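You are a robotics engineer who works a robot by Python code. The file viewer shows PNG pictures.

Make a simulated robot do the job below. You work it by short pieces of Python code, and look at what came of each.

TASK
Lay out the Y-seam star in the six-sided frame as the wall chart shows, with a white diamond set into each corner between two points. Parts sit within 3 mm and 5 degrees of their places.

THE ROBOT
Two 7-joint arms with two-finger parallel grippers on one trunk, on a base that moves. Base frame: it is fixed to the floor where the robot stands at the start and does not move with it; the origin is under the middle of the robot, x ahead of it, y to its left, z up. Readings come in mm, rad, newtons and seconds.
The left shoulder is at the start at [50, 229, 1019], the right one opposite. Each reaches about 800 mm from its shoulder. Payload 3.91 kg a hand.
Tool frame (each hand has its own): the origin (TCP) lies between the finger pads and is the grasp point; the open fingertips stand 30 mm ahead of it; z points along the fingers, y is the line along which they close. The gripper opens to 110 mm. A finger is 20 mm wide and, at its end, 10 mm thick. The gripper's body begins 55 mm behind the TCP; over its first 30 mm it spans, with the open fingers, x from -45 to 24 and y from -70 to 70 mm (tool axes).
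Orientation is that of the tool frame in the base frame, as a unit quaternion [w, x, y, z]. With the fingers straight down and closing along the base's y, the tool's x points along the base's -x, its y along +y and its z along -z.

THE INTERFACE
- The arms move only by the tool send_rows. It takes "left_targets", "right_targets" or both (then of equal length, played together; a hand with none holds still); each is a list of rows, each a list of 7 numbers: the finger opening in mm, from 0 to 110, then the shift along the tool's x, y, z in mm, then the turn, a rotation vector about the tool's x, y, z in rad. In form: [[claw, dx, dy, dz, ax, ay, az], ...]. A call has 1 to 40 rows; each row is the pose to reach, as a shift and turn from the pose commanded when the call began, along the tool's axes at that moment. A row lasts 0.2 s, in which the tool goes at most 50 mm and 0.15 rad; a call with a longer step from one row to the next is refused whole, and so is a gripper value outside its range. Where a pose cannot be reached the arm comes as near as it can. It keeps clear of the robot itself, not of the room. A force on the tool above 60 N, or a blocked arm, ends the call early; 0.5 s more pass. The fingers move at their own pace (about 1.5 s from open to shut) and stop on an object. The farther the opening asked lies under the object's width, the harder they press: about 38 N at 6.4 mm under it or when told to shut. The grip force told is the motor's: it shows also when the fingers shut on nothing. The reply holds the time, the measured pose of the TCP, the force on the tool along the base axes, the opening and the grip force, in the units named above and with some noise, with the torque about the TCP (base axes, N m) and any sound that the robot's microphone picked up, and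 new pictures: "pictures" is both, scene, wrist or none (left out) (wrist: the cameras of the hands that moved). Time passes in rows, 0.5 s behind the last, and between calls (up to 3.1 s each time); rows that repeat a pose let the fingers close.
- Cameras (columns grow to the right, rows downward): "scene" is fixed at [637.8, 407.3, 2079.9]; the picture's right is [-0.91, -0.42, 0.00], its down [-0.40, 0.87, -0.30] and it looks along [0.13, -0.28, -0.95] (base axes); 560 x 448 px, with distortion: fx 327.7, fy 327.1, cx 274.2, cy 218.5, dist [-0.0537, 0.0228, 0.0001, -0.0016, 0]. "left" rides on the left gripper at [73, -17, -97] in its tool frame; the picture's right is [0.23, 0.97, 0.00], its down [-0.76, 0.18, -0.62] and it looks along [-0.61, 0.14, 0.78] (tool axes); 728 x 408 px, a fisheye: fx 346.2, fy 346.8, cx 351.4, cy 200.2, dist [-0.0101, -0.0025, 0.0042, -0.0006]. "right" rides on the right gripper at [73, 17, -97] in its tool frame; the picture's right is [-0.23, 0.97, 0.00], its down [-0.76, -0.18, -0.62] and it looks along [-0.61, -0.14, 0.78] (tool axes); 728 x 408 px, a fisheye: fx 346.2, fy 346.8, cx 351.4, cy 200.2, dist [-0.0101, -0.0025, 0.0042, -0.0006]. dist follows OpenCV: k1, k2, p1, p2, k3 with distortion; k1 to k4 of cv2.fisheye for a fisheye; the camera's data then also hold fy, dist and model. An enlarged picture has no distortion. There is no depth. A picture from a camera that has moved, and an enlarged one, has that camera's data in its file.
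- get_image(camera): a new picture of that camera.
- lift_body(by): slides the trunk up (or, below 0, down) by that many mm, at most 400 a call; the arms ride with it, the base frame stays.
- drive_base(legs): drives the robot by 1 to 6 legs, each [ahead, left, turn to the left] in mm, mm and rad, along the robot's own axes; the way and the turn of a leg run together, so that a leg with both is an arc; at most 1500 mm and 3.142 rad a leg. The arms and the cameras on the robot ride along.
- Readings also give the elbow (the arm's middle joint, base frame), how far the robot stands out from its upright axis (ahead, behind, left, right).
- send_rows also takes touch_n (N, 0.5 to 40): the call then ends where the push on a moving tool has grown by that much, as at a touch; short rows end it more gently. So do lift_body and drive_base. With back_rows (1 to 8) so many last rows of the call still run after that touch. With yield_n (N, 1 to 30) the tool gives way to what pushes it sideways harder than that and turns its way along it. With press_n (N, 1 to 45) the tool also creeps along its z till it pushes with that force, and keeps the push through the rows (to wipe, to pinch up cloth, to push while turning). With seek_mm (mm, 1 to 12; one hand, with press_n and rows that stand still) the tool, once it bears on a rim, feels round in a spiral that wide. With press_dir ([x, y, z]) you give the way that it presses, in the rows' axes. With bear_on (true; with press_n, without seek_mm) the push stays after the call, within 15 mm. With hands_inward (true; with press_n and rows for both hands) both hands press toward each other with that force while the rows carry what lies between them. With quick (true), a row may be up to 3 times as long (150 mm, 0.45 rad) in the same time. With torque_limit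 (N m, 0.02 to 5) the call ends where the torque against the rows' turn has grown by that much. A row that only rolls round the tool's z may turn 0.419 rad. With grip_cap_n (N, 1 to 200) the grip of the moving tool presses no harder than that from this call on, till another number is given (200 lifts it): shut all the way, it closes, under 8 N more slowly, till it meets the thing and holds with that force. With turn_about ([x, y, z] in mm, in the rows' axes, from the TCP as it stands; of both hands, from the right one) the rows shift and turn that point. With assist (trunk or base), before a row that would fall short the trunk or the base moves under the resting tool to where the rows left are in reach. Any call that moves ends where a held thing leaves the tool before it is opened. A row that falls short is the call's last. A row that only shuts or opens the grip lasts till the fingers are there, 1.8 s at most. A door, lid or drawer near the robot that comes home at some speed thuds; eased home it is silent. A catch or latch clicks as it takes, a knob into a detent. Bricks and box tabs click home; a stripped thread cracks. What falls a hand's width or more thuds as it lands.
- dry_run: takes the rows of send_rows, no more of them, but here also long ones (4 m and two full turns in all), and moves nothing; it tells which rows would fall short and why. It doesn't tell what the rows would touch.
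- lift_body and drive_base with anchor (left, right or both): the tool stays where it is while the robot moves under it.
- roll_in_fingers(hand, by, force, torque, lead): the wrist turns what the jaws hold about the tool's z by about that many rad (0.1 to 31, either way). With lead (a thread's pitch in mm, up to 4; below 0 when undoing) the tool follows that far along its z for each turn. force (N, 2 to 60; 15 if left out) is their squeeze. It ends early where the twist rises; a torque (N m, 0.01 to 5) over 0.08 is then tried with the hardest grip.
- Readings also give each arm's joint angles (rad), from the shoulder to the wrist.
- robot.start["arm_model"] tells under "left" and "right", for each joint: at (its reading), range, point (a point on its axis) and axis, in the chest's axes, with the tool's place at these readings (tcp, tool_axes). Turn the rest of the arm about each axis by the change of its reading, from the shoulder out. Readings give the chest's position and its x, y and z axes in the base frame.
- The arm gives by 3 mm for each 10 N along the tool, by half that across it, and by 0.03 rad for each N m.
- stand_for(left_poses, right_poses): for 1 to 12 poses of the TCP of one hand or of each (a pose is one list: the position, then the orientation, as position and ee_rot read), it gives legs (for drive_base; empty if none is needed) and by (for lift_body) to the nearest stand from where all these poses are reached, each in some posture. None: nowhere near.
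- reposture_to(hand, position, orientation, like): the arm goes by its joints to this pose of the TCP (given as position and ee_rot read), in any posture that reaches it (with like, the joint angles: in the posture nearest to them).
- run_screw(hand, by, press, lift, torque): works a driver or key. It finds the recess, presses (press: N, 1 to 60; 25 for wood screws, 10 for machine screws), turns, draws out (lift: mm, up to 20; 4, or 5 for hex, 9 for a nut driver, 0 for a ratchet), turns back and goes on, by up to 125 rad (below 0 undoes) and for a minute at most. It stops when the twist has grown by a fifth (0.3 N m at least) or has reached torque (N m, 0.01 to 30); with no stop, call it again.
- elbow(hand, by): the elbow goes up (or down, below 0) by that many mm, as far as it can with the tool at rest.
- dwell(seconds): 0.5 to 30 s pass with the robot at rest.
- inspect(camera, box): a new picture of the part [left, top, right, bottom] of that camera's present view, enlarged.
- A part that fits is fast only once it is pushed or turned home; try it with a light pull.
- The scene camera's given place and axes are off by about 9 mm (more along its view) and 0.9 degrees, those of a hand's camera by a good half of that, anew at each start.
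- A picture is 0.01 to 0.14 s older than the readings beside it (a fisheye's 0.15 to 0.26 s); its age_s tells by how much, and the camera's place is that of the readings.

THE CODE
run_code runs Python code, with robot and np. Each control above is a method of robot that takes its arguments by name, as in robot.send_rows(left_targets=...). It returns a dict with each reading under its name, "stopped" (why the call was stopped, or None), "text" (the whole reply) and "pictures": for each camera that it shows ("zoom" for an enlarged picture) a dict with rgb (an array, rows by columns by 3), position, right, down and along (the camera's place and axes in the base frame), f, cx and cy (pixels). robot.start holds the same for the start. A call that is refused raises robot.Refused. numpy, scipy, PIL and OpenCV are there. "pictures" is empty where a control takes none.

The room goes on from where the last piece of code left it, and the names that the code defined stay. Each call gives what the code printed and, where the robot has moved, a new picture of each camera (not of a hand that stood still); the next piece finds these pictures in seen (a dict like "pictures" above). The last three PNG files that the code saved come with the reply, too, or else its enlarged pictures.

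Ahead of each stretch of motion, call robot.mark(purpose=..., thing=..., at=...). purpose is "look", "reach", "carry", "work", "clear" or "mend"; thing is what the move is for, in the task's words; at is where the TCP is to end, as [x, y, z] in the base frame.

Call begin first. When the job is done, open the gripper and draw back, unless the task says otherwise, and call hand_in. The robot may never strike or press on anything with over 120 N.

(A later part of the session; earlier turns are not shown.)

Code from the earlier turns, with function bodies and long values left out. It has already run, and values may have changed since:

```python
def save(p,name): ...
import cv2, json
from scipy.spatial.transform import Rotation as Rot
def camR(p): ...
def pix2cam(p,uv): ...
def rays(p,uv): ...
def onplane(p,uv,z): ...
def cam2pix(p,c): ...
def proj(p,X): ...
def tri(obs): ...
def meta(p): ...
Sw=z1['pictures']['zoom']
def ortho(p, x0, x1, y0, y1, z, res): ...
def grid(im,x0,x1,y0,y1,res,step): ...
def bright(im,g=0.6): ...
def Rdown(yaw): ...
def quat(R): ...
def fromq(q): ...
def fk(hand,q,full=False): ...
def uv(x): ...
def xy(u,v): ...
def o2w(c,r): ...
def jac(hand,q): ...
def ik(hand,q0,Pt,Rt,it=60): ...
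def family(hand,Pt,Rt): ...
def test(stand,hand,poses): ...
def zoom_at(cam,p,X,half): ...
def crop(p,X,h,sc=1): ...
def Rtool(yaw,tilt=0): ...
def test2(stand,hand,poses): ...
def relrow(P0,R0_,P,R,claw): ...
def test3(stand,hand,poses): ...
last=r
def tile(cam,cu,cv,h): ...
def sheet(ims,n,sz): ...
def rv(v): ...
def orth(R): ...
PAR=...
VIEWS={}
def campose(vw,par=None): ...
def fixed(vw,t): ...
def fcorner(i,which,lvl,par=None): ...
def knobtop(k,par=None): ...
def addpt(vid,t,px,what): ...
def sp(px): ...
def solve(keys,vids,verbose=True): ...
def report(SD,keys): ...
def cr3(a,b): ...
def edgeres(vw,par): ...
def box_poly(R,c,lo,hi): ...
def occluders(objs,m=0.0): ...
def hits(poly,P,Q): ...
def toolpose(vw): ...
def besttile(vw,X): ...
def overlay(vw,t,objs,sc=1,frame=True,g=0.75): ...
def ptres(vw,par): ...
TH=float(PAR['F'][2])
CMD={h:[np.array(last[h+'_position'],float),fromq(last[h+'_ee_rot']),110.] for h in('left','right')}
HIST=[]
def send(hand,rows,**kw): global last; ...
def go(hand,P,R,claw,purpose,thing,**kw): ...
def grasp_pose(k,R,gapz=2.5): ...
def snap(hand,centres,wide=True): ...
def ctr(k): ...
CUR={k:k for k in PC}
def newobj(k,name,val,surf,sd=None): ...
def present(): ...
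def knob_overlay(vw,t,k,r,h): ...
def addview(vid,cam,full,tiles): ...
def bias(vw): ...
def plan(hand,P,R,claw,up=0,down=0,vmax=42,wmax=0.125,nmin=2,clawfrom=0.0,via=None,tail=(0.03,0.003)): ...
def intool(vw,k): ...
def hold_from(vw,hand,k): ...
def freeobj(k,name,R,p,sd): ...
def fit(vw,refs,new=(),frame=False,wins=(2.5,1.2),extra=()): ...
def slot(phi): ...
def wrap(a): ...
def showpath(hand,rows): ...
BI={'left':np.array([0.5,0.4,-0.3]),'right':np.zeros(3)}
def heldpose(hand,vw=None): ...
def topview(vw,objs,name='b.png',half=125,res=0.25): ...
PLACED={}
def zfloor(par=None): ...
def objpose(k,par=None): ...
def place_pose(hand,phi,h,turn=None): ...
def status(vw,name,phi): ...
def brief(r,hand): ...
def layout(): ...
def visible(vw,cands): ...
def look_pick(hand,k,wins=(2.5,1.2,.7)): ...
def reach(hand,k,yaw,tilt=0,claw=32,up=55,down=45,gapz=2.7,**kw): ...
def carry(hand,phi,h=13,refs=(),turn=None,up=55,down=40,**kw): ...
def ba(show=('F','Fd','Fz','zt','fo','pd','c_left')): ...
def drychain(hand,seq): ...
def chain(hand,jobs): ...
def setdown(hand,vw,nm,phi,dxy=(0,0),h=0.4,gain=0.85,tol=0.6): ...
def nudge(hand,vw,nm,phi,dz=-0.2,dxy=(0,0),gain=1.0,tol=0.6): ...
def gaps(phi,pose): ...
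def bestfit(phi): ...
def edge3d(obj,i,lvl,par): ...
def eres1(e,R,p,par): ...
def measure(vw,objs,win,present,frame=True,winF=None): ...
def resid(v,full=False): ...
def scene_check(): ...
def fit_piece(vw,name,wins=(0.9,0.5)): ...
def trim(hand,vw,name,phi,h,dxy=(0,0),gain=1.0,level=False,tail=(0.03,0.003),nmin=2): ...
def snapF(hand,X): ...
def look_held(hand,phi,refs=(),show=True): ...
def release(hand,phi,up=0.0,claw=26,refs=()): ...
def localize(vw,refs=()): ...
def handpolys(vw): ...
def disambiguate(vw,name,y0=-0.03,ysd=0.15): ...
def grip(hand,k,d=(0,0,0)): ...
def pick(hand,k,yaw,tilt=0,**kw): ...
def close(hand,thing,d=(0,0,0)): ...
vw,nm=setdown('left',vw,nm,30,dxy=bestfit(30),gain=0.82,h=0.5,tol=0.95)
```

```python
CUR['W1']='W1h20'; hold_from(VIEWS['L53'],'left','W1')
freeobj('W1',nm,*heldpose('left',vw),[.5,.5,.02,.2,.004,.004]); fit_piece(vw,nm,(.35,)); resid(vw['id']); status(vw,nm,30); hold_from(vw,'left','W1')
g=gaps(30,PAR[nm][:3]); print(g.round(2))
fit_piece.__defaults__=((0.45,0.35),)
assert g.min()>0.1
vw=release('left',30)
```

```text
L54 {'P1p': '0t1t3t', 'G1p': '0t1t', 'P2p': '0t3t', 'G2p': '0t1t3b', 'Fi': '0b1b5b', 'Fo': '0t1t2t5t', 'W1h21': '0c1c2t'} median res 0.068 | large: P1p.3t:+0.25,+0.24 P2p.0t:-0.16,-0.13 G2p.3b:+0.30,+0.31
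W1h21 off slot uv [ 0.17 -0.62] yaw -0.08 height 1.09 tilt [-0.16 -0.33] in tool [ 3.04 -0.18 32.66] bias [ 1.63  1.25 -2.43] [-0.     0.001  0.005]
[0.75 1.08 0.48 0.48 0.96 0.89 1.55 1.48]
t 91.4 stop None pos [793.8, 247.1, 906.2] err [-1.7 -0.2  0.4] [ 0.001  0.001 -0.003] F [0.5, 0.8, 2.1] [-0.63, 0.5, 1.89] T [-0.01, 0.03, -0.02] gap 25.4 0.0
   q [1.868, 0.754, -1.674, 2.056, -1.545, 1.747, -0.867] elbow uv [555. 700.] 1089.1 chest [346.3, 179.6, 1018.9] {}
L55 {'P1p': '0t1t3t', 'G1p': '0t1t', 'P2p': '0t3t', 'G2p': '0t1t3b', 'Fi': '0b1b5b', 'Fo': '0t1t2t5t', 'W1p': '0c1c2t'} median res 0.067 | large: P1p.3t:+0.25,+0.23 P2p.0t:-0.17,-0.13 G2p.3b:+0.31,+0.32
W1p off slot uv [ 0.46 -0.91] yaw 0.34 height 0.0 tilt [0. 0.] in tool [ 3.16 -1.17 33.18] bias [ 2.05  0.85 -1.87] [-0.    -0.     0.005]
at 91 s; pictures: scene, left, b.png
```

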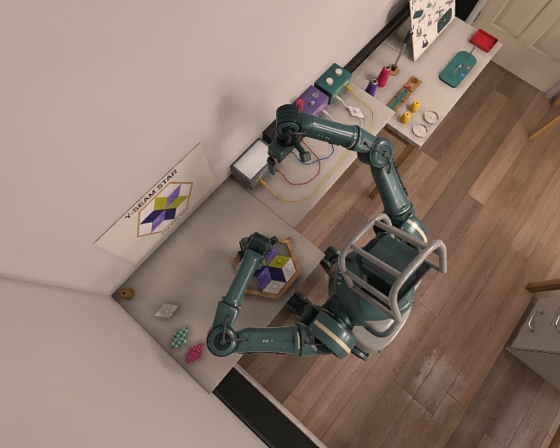

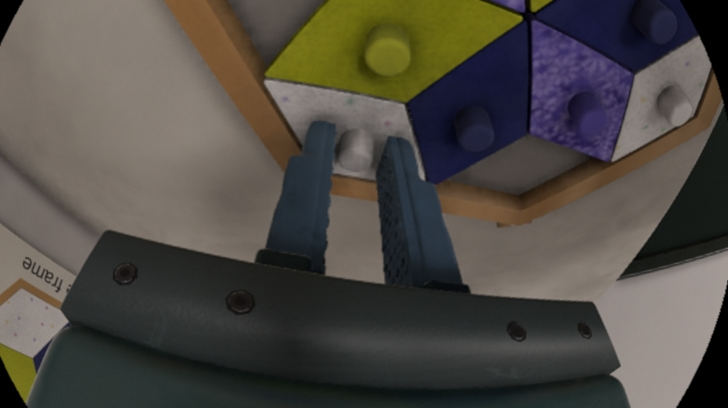

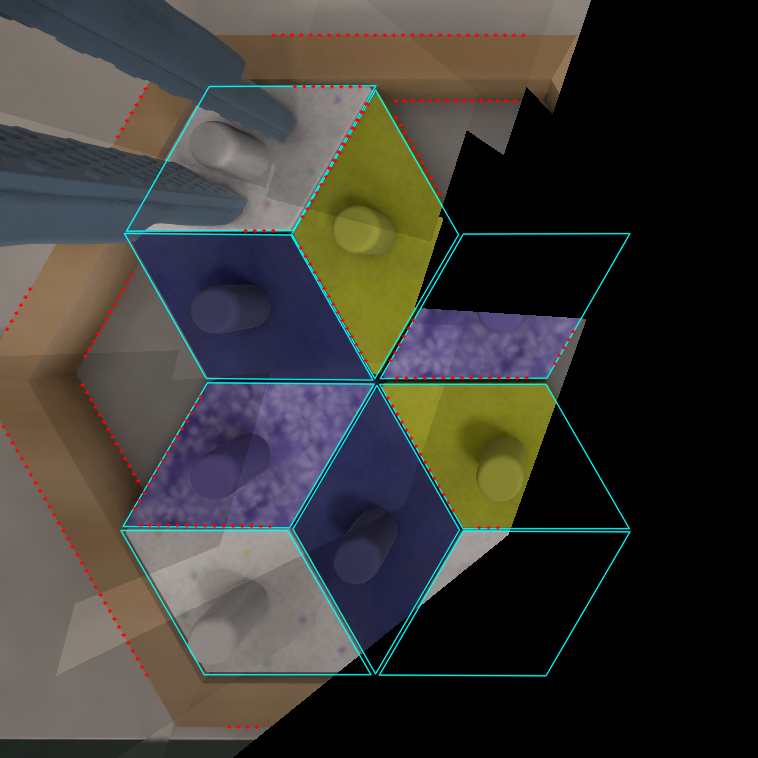

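```python
BI['left']=np.array([0.8,0.2,-0.8])
vw=pick('left','W2',65,0)
BI['left']=np.array([0.9,0.3,-1.2])
vw,nm=carry('left',90,h=12)
```

```text
[(689, 468, 915), (693, 481, 939), (704, 517, 949), (715, 553, 951), (727, 590, 951), (738, 627, 950), (749, 664, 948), (761, 700, 945), (772, 737, 941), (783, 772, 932), (788, 790, 912), (789, 791, 902), (789, 791, 901), (789, 791, 901)]
t 94.3 stop None pos [984.8, 526.2, 899.9] err [ 0.2 -0.7 -0.7] [0.004 0.002 0.001] F [0.4, 0.0, 0.0] None T [0.0, 0.01, 0.0] gap 31.5 0.0
   q [1.778, 1.051, -1.672, 1.047, -1.524, 1.695, -2.025] elbow uv [492. 764.] 1051.5 chest [348.8, 180.3, 1019.8] {}
L56 {'W2': '0t1t2c3t'} median res 0.200 | large: W2.0t:+0.08,+0.17 W2.1t:-0.15,-0.03 W2.2c:+0.44,+0.57 W2.3t:-0.23,-0.27
plate top centre in tool [ 1.482  0.409 31.568] bias [-0.612 -0.675  0.338]
grasp offset [ 1.482  0.409 -1.132] stands out [576.0, 295.0, 557.0, 342.0]
t 95.7 stop None pos [984.8, 526.2, 899.9] err [ 0.2 -0.7 -0.7] [0.004 0.002 0.001] F [0.4, 0.1, -0.7] [-0.47, 0.04, 0.22] T [-0.02, 0.0, 0.02] gap 12.4 20.2
   q [1.778, 1.051, -1.672, 1.047, -1.524, 1.695, -2.025] elbow uv [492. 764.] 1051.5 chest [348.8, 180.3, 1019.8] {}
L57 {'W2g': '0t1t2c'} median res 0.177 | large: W2g.0t:+0.12,+0.19 W2g.1t:-0.17,+0.18 W2g.2c:+0.04,+0.35
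edges [2] [(0.8, (0,)), (56.8, (2,))]
L57 {'W2g': '0t1t2c'} median res 0.022 | large: 
moved [ 0.167  0.212 -0.004] in tool [ 0.46  -0.111 31.653] bias [ 0.302 -0.466  0.845] [ 0.001 -0.003 -0.   ]
turn -62.8
[(788, 791, 911), (781, 778, 936), (762, 748, 946), (744, 717, 950), (725, 687, 952), (707, 656, 953), (689, 626, 954), (670, 596, 953), (652, 565, 951), (633, 535, 946), (621, 515, 929), (621, 514, 919), (621, 514, 918), (621, 514, 917), (621, 514, 917)]
t 98.8 stop None pos [743.2, 310.9, 918.3] err [-0.5 -0.5  0.9] [0.004 0.003 0.002] F [-0.4, 0.2, 0.9] None T [0.0, -0.02, 0.0] gap 12.3 20.1
   q [1.881, 1.101, -1.593, 2.222, -1.302, 1.689, -1.981] elbow uv [474. 772.] 1068.9 chest [348.8, 180.3, 1019.5] {}
L58 {'P1p': '1t2t', 'G1p': '2t3t', 'P2p': '1t2t3t', 'G2p': '0t2t3t', 'Fi': '3b4b5b', 'Fo': '0t1t4t', 'W2h22': '0t1t2c'} median res 0.037 | large: P1p.1t:-0.33,-0.34 G1p.2t:-0.21,-0.26 G2p.0t:+0.22,+0.24
W2h22 off slot uv [-0.   -0.57] yaw 0.1 height 12.22 tilt [ 0.09 -0.05] in tool [ 0.49 -0.11 31.66] bias [ 0.91  0.98 -1.42] [-0.003 -0.003 -0.001]
gaps [1.5  1.59 1.55 1.64 0.49 0.91 0.74 1.24]
at 99 s; pictures: scene, left, a.png, b.png
```

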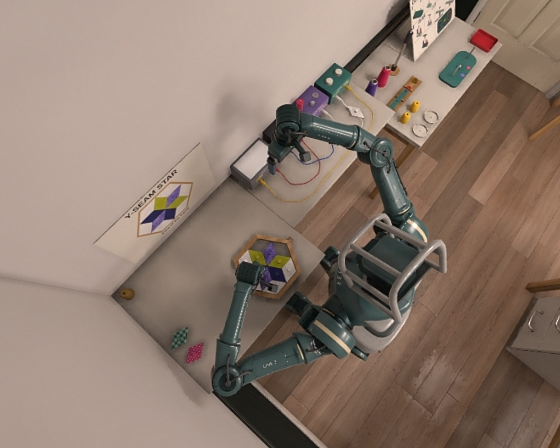

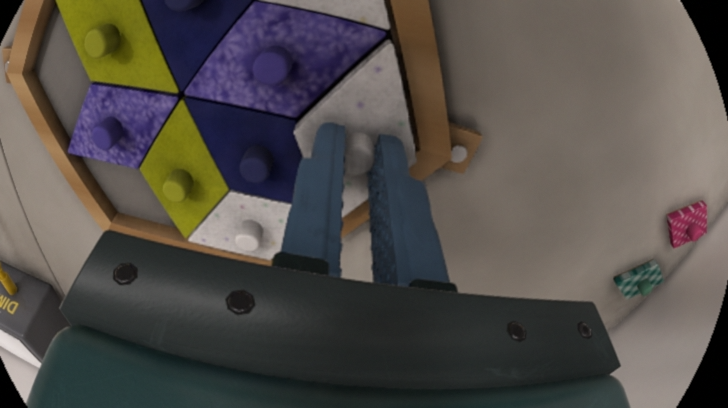

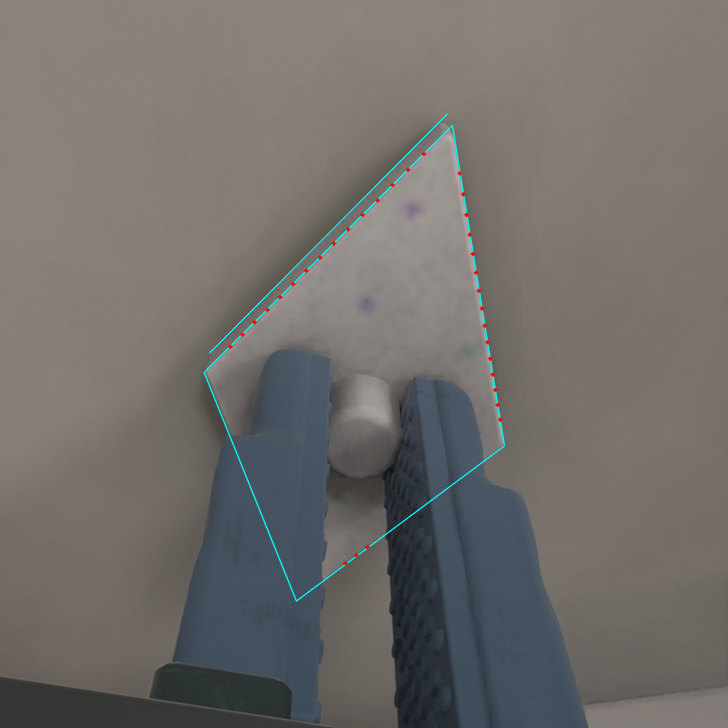

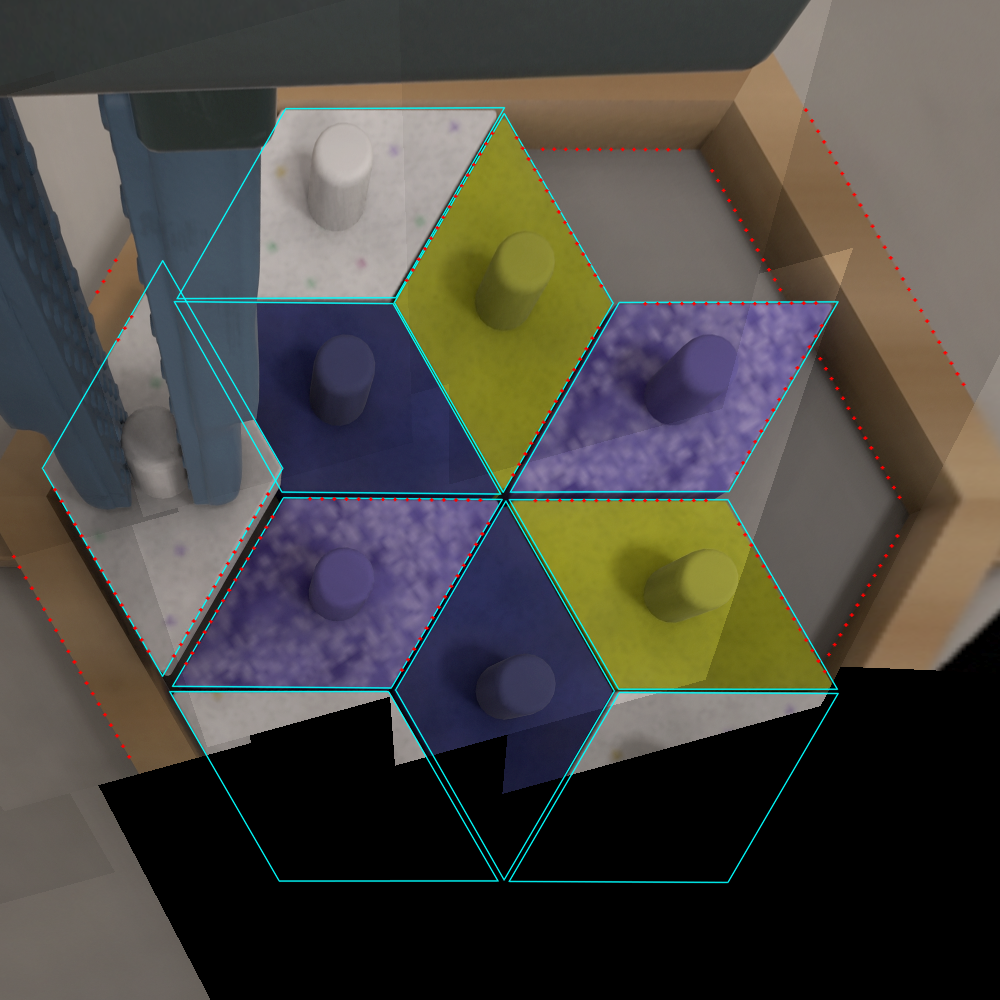

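```python
PAR['W1p']=slot(30)+np.r_[xy(0.2,-0.4),0]
for v in('L55','L56'): del VIEWS[v]
vw,nm=setdown('left',vw,nm,90,dxy=bestfit(90),gain=0.8,h=0.7,tol=1.0)
```

```text
corner 90 best offset uv [ 0.12 -0.15] -0.21 gaps [1.13 1.26 1.12 1.33 1.29 1.1  1.32 1.12]
shift uv [0.1  0.34] -11.52 turn [0. 0. 0.]
t 99.9 stop None pos [742.9, 310.9, 905.8] err [-1.  -0.8 -0.1] [0.002 0.002 0.002] F [0.2, -0.5, 0.2] None T [0.01, 0.01, 0.01] gap 12.3 19.9
   q [1.857, 1.11, -1.604, 2.234, -1.332, 1.669, -1.981] elbow uv [473. 775.] 1061.4 chest [348.8, 180.3, 1019.5] {}
L59 {'P1p': '1t2t', 'G1p': '2t3t', 'P2p': '1t2t3t', 'G2p': '0t2t3t', 'Fi': '1b4b5b', 'Fo': '0t1t4t', 'W2h23': '0t1t2c'} median res 0.066 | large: P1p.1t:-0.25,-0.27 G1p.2t:-0.16,-0.20 P2p.1t:+0.15,+0.17 G2p.0t:+0.17,+0.20 Fi.1b:+0.16,+0.21
W2h23 off slot uv [-0.19  0.28] yaw 0.19 height 1.45 tilt [ 0.1  -0.03] in tool [ 0.44 -0.1  31.64] bias [ 1.06  0.39 -2.14] [-0.003 -0.004 -0.002]
gaps [0.8  0.97 0.7  0.87 1.06 1.57 1.55 2.14]
NOT RELEASED
at 100 s; pictures: scene, left, b.png
```

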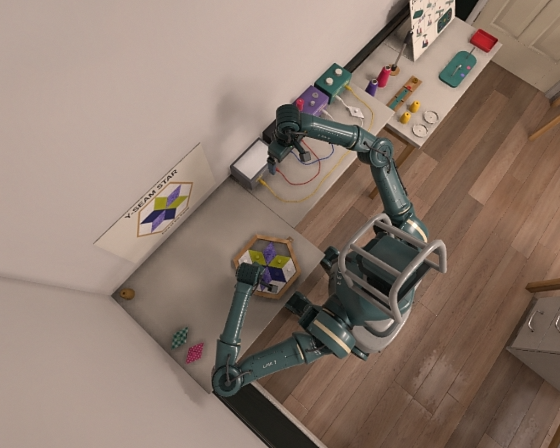

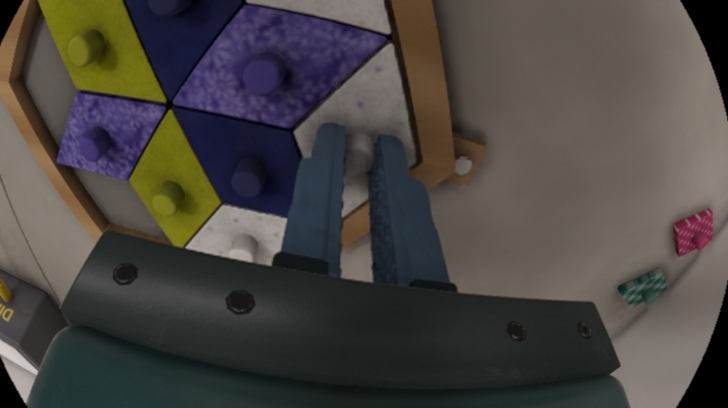

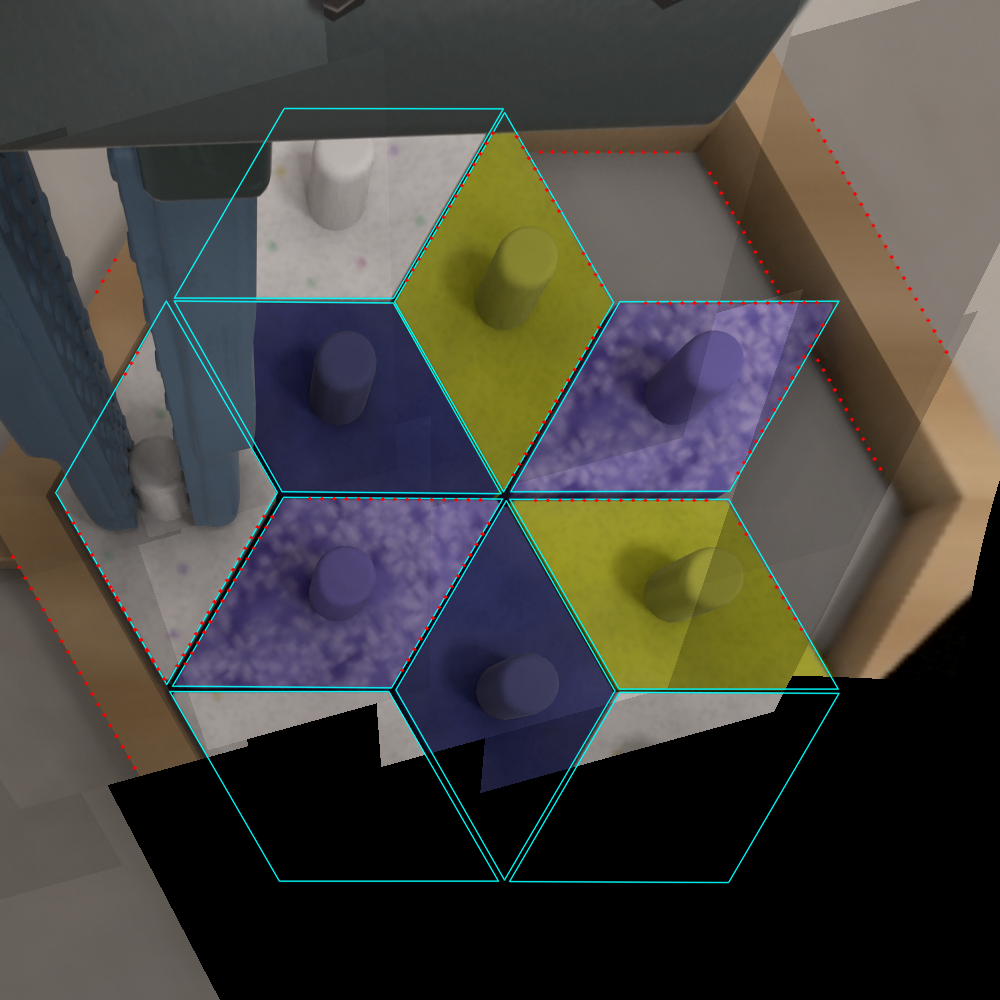

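```python
vw=release('left',90)
vr=snap('right',[(ctr('W5'),62),(ctr('W6'),62)],wide=False)
vr['tiles'].append(robot.inspect(camera='right',box=[40,130,220,270])['pictures']['zoom'])
fit(vr,['W5','W6'],wins=(2,1,.7))
s6=robot.inspect(camera='scene',box=[285,60,385,145])['pictures']['zoom']
save(sheet([overlay(vr,t,['W5','W6'],frame=False) for t in vr['tiles'][:2]]+[vr['tiles'][2]['rgb']],3,728),'a.png')
save(cv2.resize(s6['rgb'],None,fx=2,fy=2,interpolation=cv2.INTER_CUBIC),'c.png')
```

```text
t 100.5 stop None pos [743.0, 310.9, 905.8] err [-0.9 -0.8 -0.1] [0.002 0.002 0.002] F [-0.7, 0.4, 0.7] [0.14, -0.12, -0.01] T [-0.01, -0.01, -0.03] gap 26.4 0.0
   q [1.855, 1.11, -1.604, 2.234, -1.332, 1.669, -1.981] elbow uv [473. 775.] 1061.4 chest [348.8, 180.3, 1019.5] {}
L60 {'P1p': '1t2t', 'G1p': '2t3t', 'P2p': '1t2t3t', 'G2p': '0t2t3t', 'Fi': '4b5b', 'Fo': '0t1t4t', 'W2p': '0t1t2c'} median res 0.048 | large: P1p.1t:-0.25,-0.27 G1p.2t:-0.13,-0.17 P2p.1t:+0.16,+0.19 G2p.0t:+0.12,+0.16
W2p off slot uv [0.27 0.34] yaw 0.28 height 0.0 tilt [0. 0.] in tool [ 0.29  0.18 32.72] bias [ 0.84  0.72 -1.78] [-0.004 -0.004 -0.002]
R61 {'W5': '0b0c1b1c2t3t', 'W6': '0t1t2b2c3b3c'} median res 0.057 | large: W6.3c:+0.10,+0.22
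at 101 s; pictures: scene, left, b.png, c.png
```

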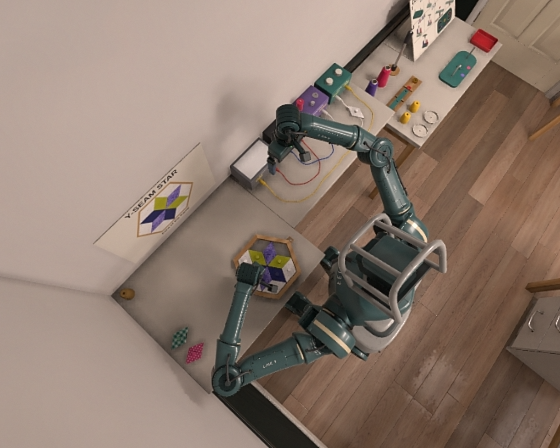

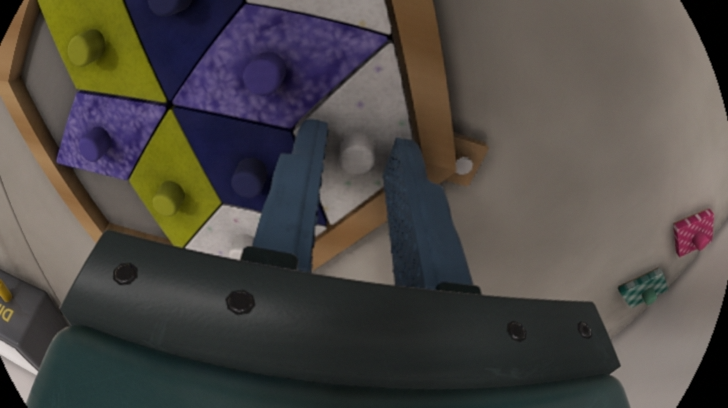

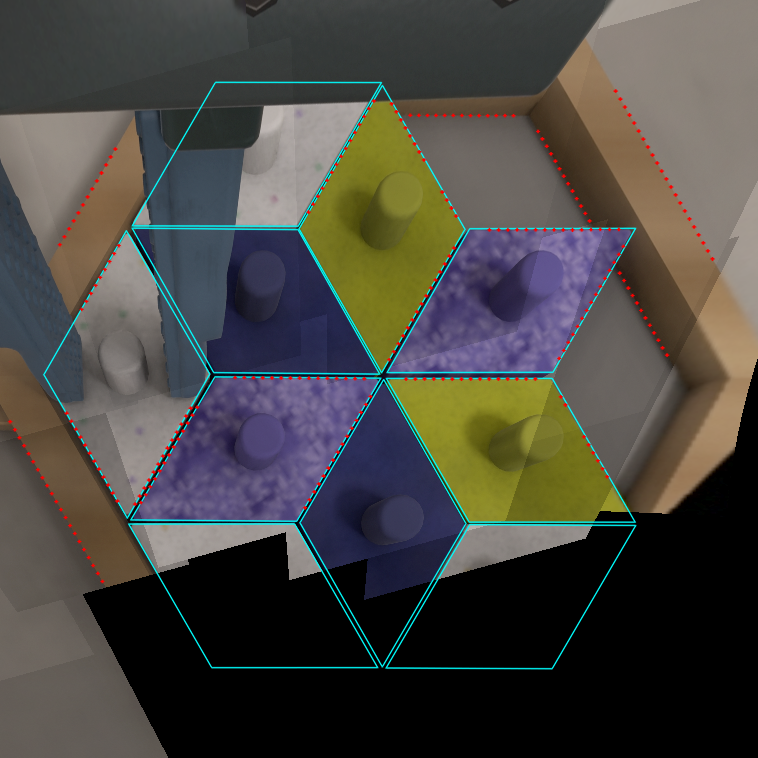

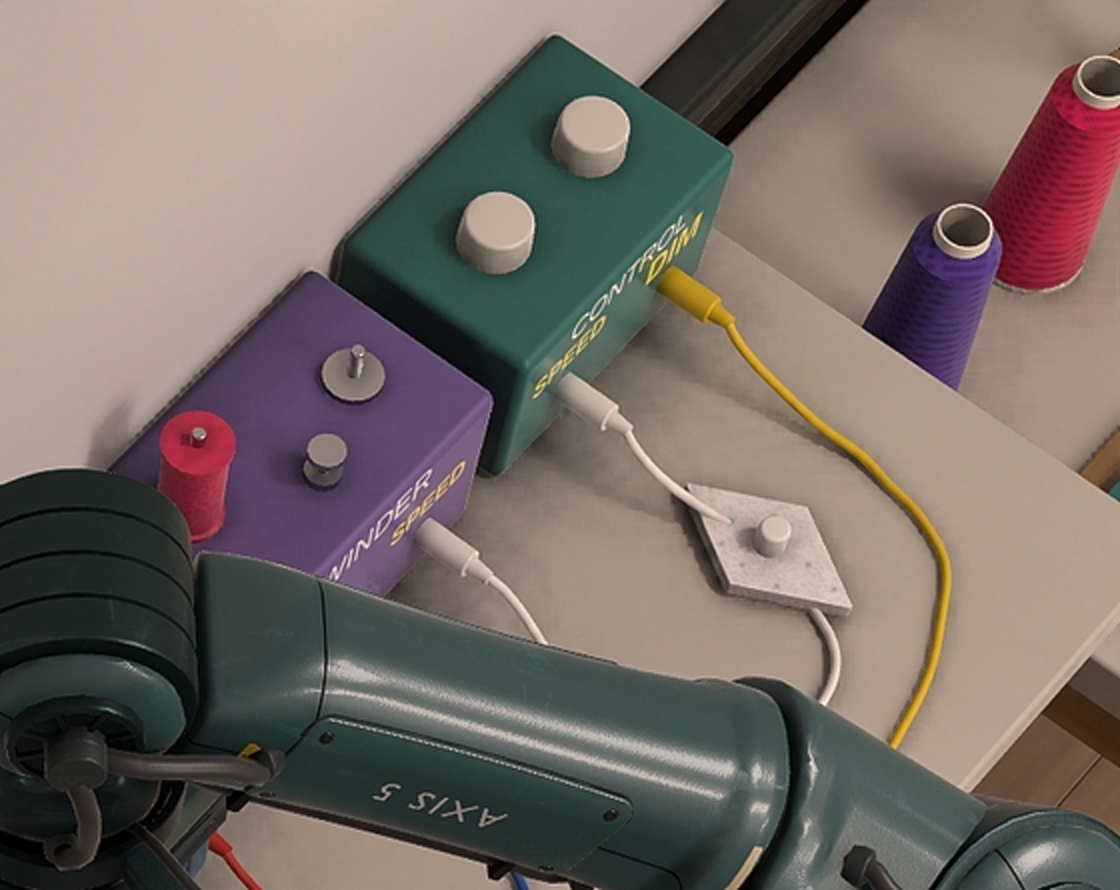

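```python
ba(('F','Fd','Fz','zt','zt2','fo','pd','c_left','c_right','W5','W6'))
def uvz(X): return np.r_[uv(X),X[2]].round(1)
fs=fixed(VIEWS['S0'],s6); zt=PAR['zt2'][0]-2.2
b0=onplane(fs,[(495/2,476/2)],zt)[0]; print('control box front-left foot',uvz(b0))
for h in(60,70,80,90): print(h,uvz(onplane(fs,[(523/2,365/2)],zt+h)[0]),uvz(onplane(fs,[(491/2,398/2)],zt+h)[0]))
fw=fixed(VIEWS['S0'],Sw); zp=PAR['zt2'][0]+7.2
print('lead meets W6 at',uv(onplane(fw,[(322,155)],zp)[0])-uv(PAR['W6']),'W5 at',uv(onplane(fw,[(228,260)],zp)[0])-uv(PAR['W5']),uv(PAR['W5']),uv(PAR['W6']))
A=np.array(last['chest axes']); print('right shoulder',uv(np.array(last['chest position'])+A.T@[50,-229,0]))
print([ (r_['right_position']) for _,_,r_ in HIST[-6:]],CMD['right'][0])
save(sheet([overlay(vr,t,['W5','W6'],frame=False) for t in vr['tiles'][:2]],2,728),'a.png')
```

```text
F [717.941 232.127  -0.296] +- [0.122 0.109 0.001]
Fd [ 95.868 112.12 ] +- [0.059 0.068]
Fz [ 4.045 13.084] +- [0.11  0.109]
zt [861.545] +- [0.138]
zt2 [860.767] +- [0.668]
fo [2.052] +- [0.089]
pd [23.344  6.975] +- [0.023 0.112]
c_left [-0.002 -0.003 -0.004 -2.643  0.345  4.935] +- [0.    0.    0.    0.096 0.137 0.192]
c_right [ 0.005 -0.003 -0.003  4.297 -0.016 -3.87 ] +- [0.001 0.001 0.001 0.171 0.209 0.318]
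W5 [ 682.28  -429.51     0.021] +- [0.4   0.562 0.002]
W6 [ 639.119 -551.105    2.81 ] +- [0.469 0.681 0.002]
   P1 300 off uv [ 0.77 -0.19] yaw 0.22
   G1 240 off uv [-0.16 -0.12] yaw 0.13
   N2 180 off uv [-0.16 -0.05] yaw -0.17
   P2 120 off uv [ 0.08 -0.13] yaw -0.43
   N1 60 off uv [ 0.53 -0.18] yaw -0.4
   G2 0 off uv [0.16 0.32] yaw -0.12
   W3 210 off uv [ 0.11 -0.2 ] yaw -0.15
   W4 150 off uv [0.31 0.66] yaw 0.07
   W1 30 off uv [ 0.42 -0.64] yaw -0.13
   W2 90 off uv [0.48 0.45] yaw 0.18
control box front-left foot [ 885.1 -297.7  858.6]
60 [ 890.3 -306.6  918.6] [ 890.3 -284.5  918.6]
70 [ 886.8 -299.   928.6] [ 886.8 -277.2  928.6]
80 [ 883.3 -291.5  938.6] [ 883.3 -269.8  938.6]
90 [ 879.7 -283.9  948.6] [ 879.7 -262.4  948.6]
lead meets W6 at [20.94 -0.17] W5 at [ 13.131 -16.311] [ 777.756 -212.323] [ 771.856 -341.216]
right shoulder [334.317  45.706]
[[785.4, -61.6, 1176.2], [785.6, -61.7, 1176.1], [785.6, -61.6, 1176.1], [785.6, -61.6, 1176.1], [785.6, -61.6, 1176.1], [785.6, -61.6, 1176.1]] [ 785.4  -61.6 1176. ]
at 101 s; pictures: a.png
```

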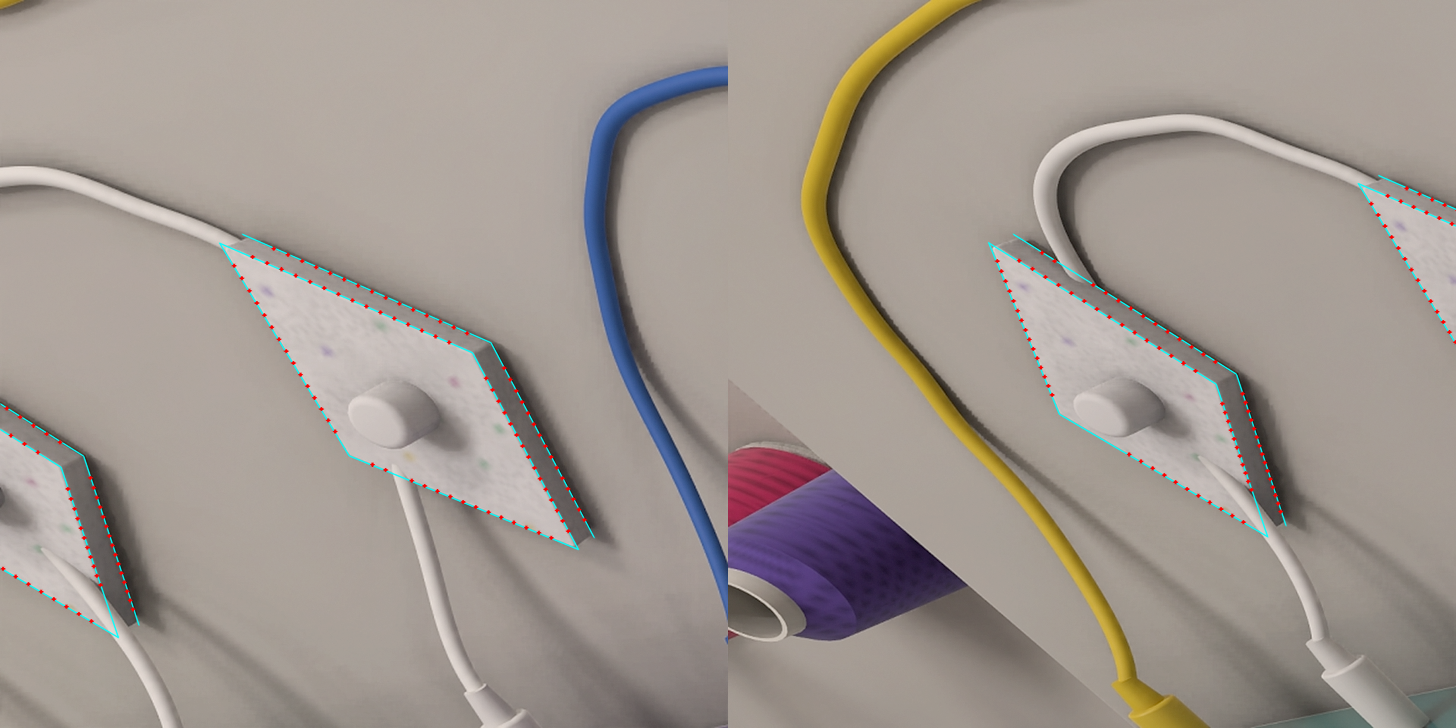

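```python
r=go('left',np.r_[xy(720,670),985],Rtool(TH+np.radians(15)),26,'clear','white diamond',up=60,tail=())
CMD['right']=[np.array([785.55,-61.6,1176.1]),fromq(last['right_ee_rot']),110.]
def chain2(hand,jobs):
    c=CMD[hand]; P0,Q0,_=c; seq=[]
    for k,yaw,tilt,phi in jobs:
        Rg=Rtool(TH+np.radians(yaw),np.radians(tilt)); Pg=grasp_pose(CUR[k],Rg); s=slot(phi); d=wrap(s[2]-PAR[CUR[k]][2])
        Rz=Rot.from_rotvec([0,0,d]); Pp=np.r_[s[:2],zfloor()]+Rz.apply(Pg-objpose(CUR[k])[1])
        for P,R in((Pg,Rg),(Pp,Rz*Rg)): seq+=[(P+[0,0,65],R),(P,R),(P+[0,0,65],R)]
    drychain(hand,seq)
chain2('right',[('W5',-45,0,330),('W6',-35,10,270)])
vw=reach('right','W5',-45,0,claw=30,up=0,down=70,gapz=3.5)
```

```text
t 102.5 stop None pos [882.9, 430.9, 985.1] err [-0.9 -0.5  0.1] [-0.004  0.004 -0.   ] F [0.3, 0.6, -1.3] None T [-0.01, 0.0, -0.03] gap 26.4 0.0
   q [1.943, 1.15, -1.567, 1.6, -1.396, 1.908, -2.414] elbow uv [456. 780.] 1070.4 chest [348.8, 180.4, 1019.6] {}
every row is in reach
[(770, 161, 1171), (770, 134, 1157), (771, 98, 1138), (772, 62, 1118), (773, 27, 1099), (773, -9, 1080), (774, -45, 1060), (775, -80, 1040), (776, -115, 1020), (776, -150, 998), (777, -182, 974), (778, -207, 943), (778, -212, 913), (778, -212, 903), (778, -212, 901), (778, -212, 901)]
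t 105.8 stop None pos [682.2, -429.8, 901.1] err [-0.1 -0.3 -0.1] [-0.002 -0.003  0.001] F [1.0, 0.9, -0.8] None T [-0.02, 0.01, 0.02] gap 30.4 0.1
   q [2.14, 1.086, -2.203, 1.248, -1.293, 1.539, -2.269] elbow uv [ 475. -220.] 1094.3 chest [347.7, 179.6, 1018.1] {}
R62 {'W5': '0b0c1b1c2t3t'} median res 0.050 | large: 
plate top centre in tool [ 1.28  -1.504 33.515] bias [-1.948  0.461 -0.014]
at 106 s; pictures: scene, right, left, a.png
```

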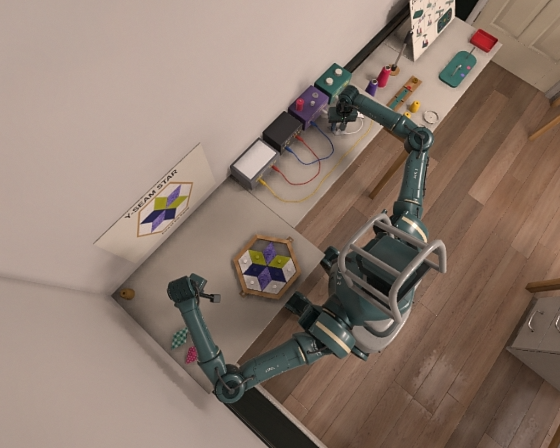

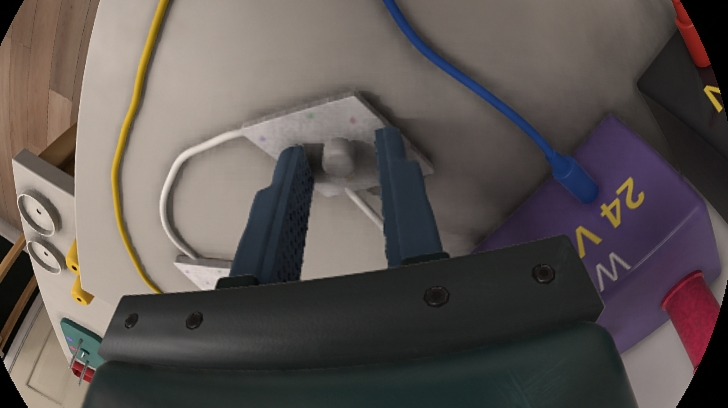

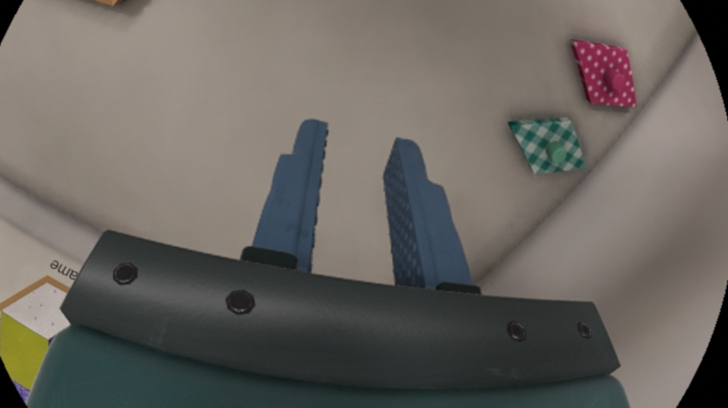

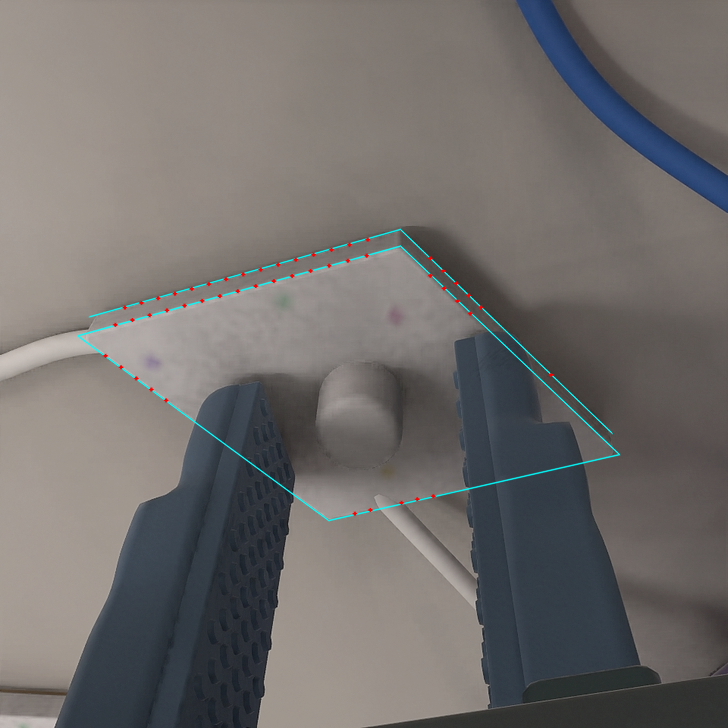

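```python
for px,sx,sy in [((261,382),1,-1),((296,478),-1,-1),((456,340),1,1)]: addpt(vw['id'],vw['tiles'][0],px,('T',sx,sy,30.4))
SD=solve(['c_right','fg','W5','W6','zt2']+['v_'+v for v in VIEWS if v[0]=='R'],[v for v in VIEWS if v[0]=='R']+['S0','L1','L2'],verbose=False); report(SD,['c_right','fg','zt2','W5'])
d=intool(vw,'W5'); print(d)
vw=grip('right','W5',(d[0]*.8,d[1],max(0,d[2]-33.6)))
P,Q,_=CMD['right']; tgt=P+Q.apply([14,0,-14])
robot.mark(purpose='carry',thing='white diamond',at=[float(a) for a in tgt])
r=send('right',[[0,2,0,-2,0,0,0],[0,5,0,-5,0,0,0],[0,8,0,-8,0,0,0],[0,11,0,-11,0,0,0],[0,14,0,-14,0,0,0]],touch_n=4)
```

```text
c_right [ 0.005 -0.003 -0.003  4.256 -0.064 -3.871] +- [0.001 0.001 0.001 0.128 0.164 0.258]
fg [ 9.75   0.699 30.178] +- [0.063 0.072 0.132]
zt2 [860.865] +- [0.466]
W5 [ 682.261 -429.443    0.021] +- [0.109 0.314 0.002]
[ 1.327 -1.538 33.535]
t 107.1 stop None pos [680.1, -429.3, 901.6] err [-0.3 -0.   0.4] [-0.001 -0.002  0.001] F [-0.6, 0.1, 0.1] [-0.2, 0.29, 0.27] T [0.0, 0.02, 0.0] gap 12.6 19.7
   q [2.143, 1.094, -2.203, 1.258, -1.297, 1.541, -2.264] elbow uv [ 476. -222.] 1095.3 chest [347.7, 179.6, 1018.1] {}
R63 {'W5g': '0c1b1c2t3t'} median res 0.043 | large: 
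edges [0] [(43.3, (0,)), (1.0, (2,))]
R63 {'W5g': '0b0c1b1c2t3t'} median res 0.025 | large: 
moved [-0.978 -0.163 -0.002] in tool [-0.344 -0.074 32.595] bias [-0.678  0.008  0.767] [-0.001  0.003 -0.003]
t 108.4 stop None pos [674.3, -416.5, 915.5] err [0.5 0.4 0.3] [-0.001 -0.002  0.001] F [0.5, -0.1, 0.6] None T [0.0, -0.02, -0.02] gap 12.6 19.3
   q [2.189, 1.115, -2.192, 1.323, -1.309, 1.58, -2.218] elbow uv [ 466. -225.] 1095.9 chest [347.7, 179.6, 1018.1] {}
at 108 s; pictures: scene, right, a.png
```

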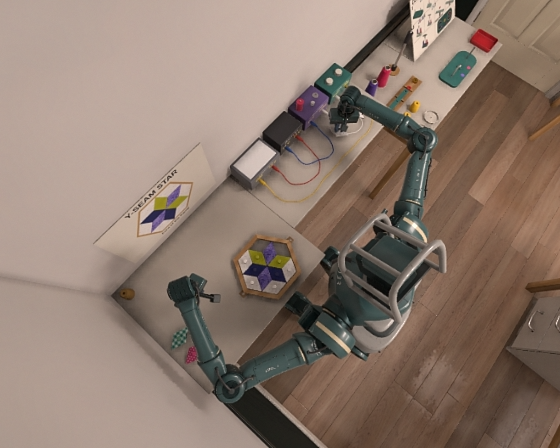

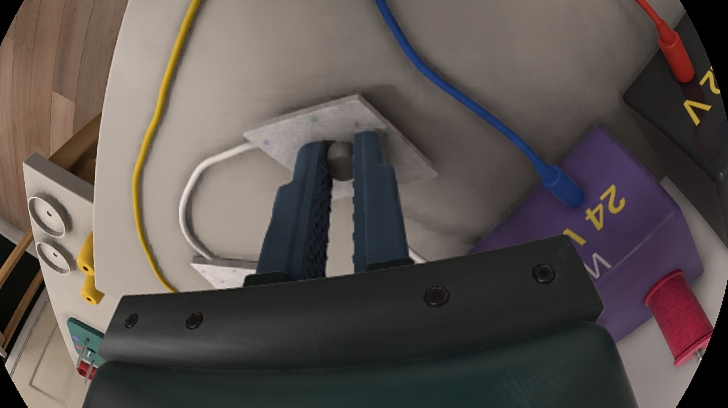

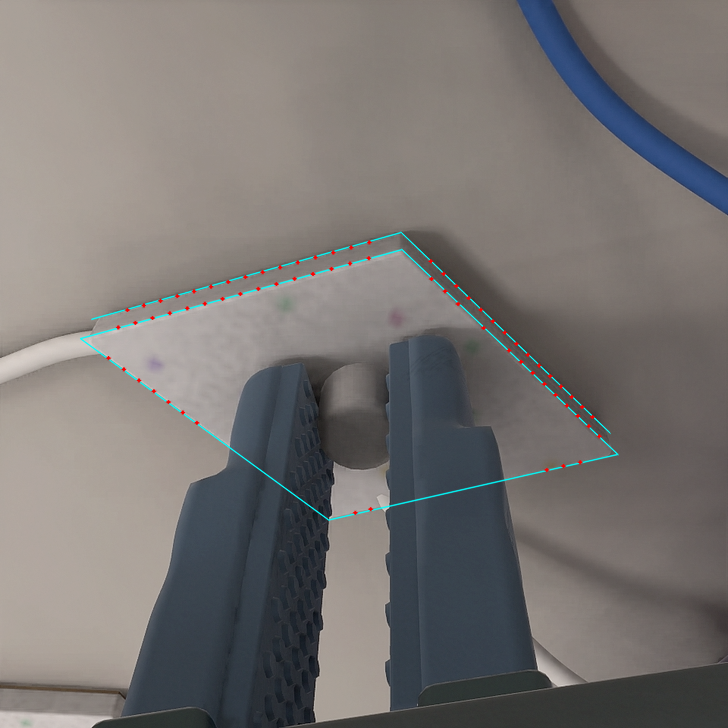

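```python
BI['right']=np.array([-0.3,0,0.4])
vw,nm=carry('right',330,h=13,up=55,down=50)
```

```text
turn 42.1
[(766, -202, 925), (764, -185, 947), (759, -146, 957), (754, -107, 961), (749, -67, 963), (744, -28, 965), (739, 12, 966), (733, 52, 967), (728, 91, 967), (723, 131, 967), (718, 170, 967), (713, 210, 966), (708, 250, 964), (703, 289, 962), (698, 329, 959), (693, 367, 951), (690, 389, 932), (690, 390, 922), (690, 390, 921), (690, 390, 921), (690, 390, 921)]
t 112.8 stop None pos [774.9, 172.0, 922.0] err [1.2 0.  1.4] [-0.    -0.002 -0.   ] F [-0.1, 0.1, 0.1] None T [0.04, 0.0, 0.05] gap 12.6 18.9
   q [2.033, -0.115, -1.831, 1.326, -1.044, 1.405, -1.742] elbow uv [613. 102.] 1149.0 chest [347.7, 179.6, 1018.5] {}
R64 {'P1p': '1t2t3t', 'G1p': '2t', 'P2p': '0t2t3t', 'G2p': '0t1t3t', 'Fi': '3b4b', 'Fo': '0t1t3t4t5t', 'W5h24': '0b0c1b1c2t3t'} median res 0.017 | large: P2p.2t:+0.17,+0.16
W5h24 off slot uv [0.79 0.61] yaw 0.03 height 14.48 tilt [0.   0.13] in tool [-0.38 -0.07 32.57] bias [-1.17 -0.37 -1.05] [ 0.     0.001 -0.001]
gaps [0.95 1.09 1.07 0.88 1.12 1.14 0.21 0.24]
at 113 s; pictures: scene, right, b.png
```

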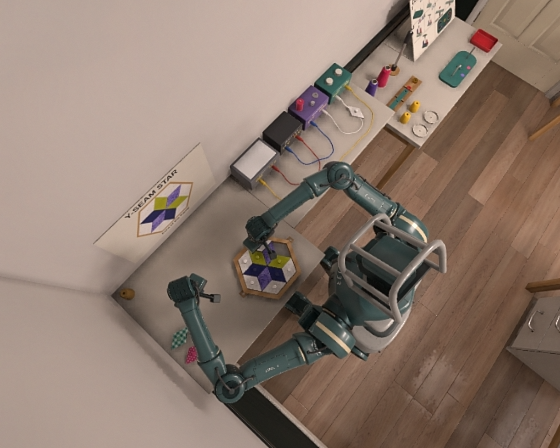

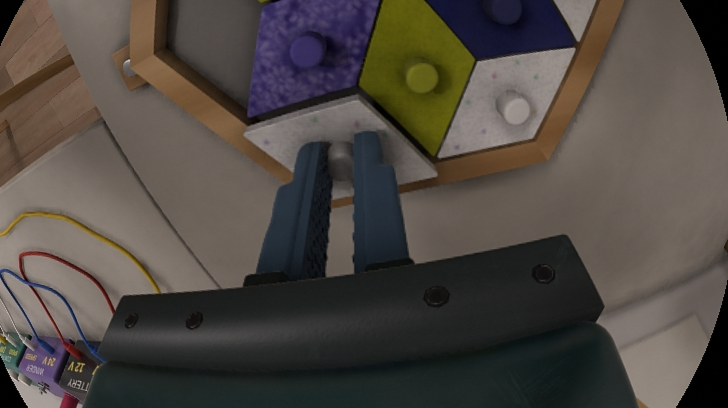

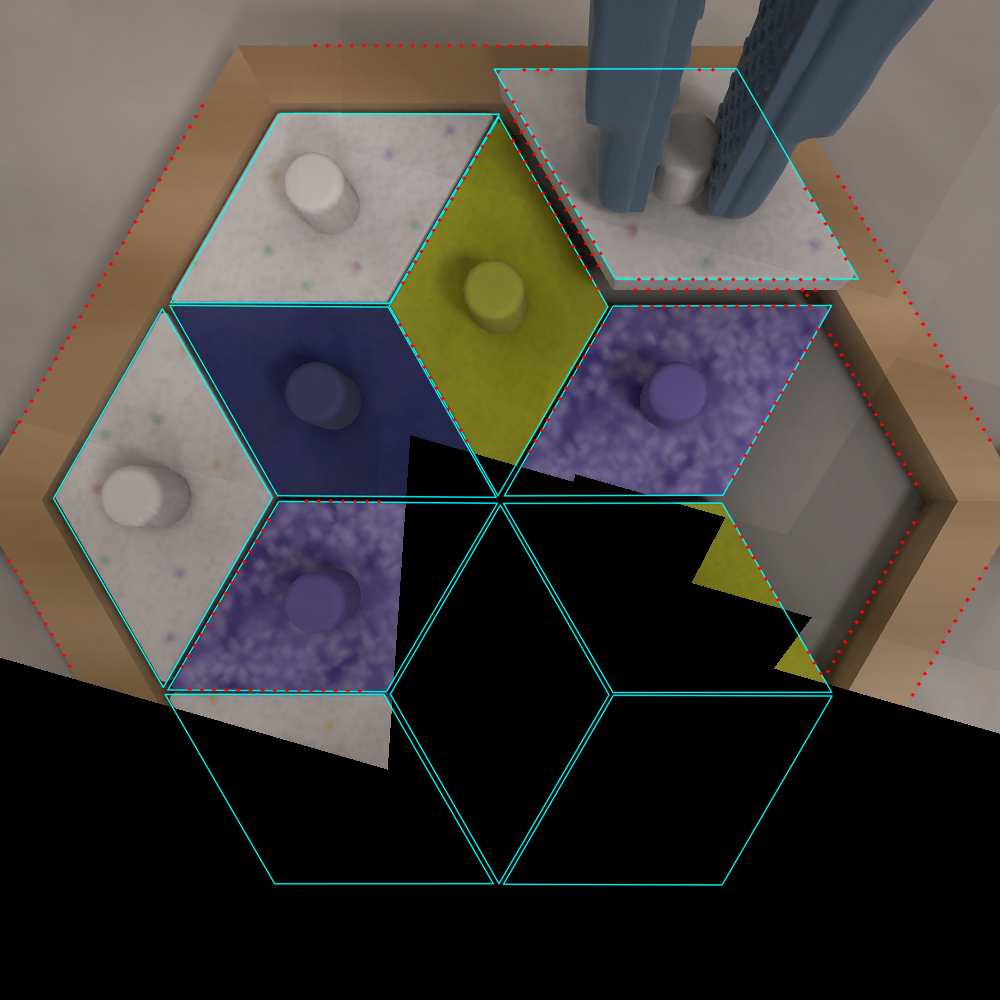

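```python
def setdown(hand,vw,nm,phi,dxy=(0,0),h=0.4,gain=0.85,tol=0.6):
    trim(hand,vw,nm,phi,h,gain=gain,level=False,dxy=dxy,tail=(0.06,0.01),nmin=3)
    vw,nm=look_held(hand,phi,show=False)
    s=slot(phi); v=PAR[nm]
    if np.linalg.norm(v[:2]-s[:2]-dxy)<tol and abs(wrap(v[2]-s[2]))<0.015 and v[3]-zfloor()<1.4 and last[hand+'_force'][2]<4:
        return release(hand,phi),None
    topview(vw,[nm]+[CUR[j] for j in PLACED]); print('NOT RELEASED'); return vw,nm
vw,nm=setdown('right',vw,nm,330,dxy=bestfit(330),gain=0.75,h=0.8,tol=1.0)
```

```text
corner 330 best offset uv [0.41 0.33] 0.23 gaps [0.86 1.19 0.64 0.65 0.92 1.14 0.54 0.75]
shift uv [-0.28 -0.21] -13.68 turn [0. 0. 0.]
t 114.0 stop None pos [774.1, 172.2, 906.8] err [ 0.7  0.4 -0.1] [ 0.     0.    -0.002] F [0.0, 1.3, 0.5] None T [-0.03, -0.01, -0.01] gap 12.6 19.3
   q [2.012, -0.119, -1.847, 1.34, -1.061, 1.381, -1.73] elbow uv [608. 102.] 1144.6 chest [347.7, 179.6, 1018.5] {}
R65 {'P1p': '0b1t2t3t', 'G1p': '2t', 'P2p': '0t2t3t', 'G2p': '0t1t3t', 'Fi': '3b4b', 'Fo': '0t1t3t4t5t', 'W5h25': '0c1c2t3t'} median res 0.026 | large: 
W5h25 off slot uv [0.51 0.7 ] yaw 0.01 height 0.51 tilt [0.  0.2] in tool [-0.35 -0.11 32.55] bias [-1.3  -0.73 -0.75] [ 0.002  0.001 -0.001]
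gaps [0.74 0.87 0.79 0.59 1.34 1.36 0.49 0.5 ]
t 114.6 stop None pos [774.2, 172.2, 906.7] err [ 0.8  0.4 -0.2] [-0.    -0.002 -0.002] F [0.5, -0.5, 0.2] [-0.21, 0.07, 0.05] T [-0.01, 0.01, -0.02] gap 25.8 0.1
   q [2.012, -0.117, -1.847, 1.342, -1.061, 1.379, -1.73] elbow uv [608. 102.] 1144.6 chest [347.7, 179.6, 1018.5] {}
R66 {'P1p': '0b1t2t3t', 'G1p': '2t', 'P2p': '0t2t3t', 'G2p': '0t1t3t', 'Fi': '3b4b', 'Fo': '0t1t3t4t5t', 'W5p': '0c1c2t3t'} median res 0.037 | large: P1p.0b:-0.16,-0.14
W5p off slot uv [0.66 0.71] yaw 0.04 height 0.0 tilt [0. 0.] in tool [-0.48 -0.16 32.97] bias [-1.3  -0.76 -0.65] [ 0.001  0.002 -0.   ]
at 115 s; pictures: scene, right, b.png
```

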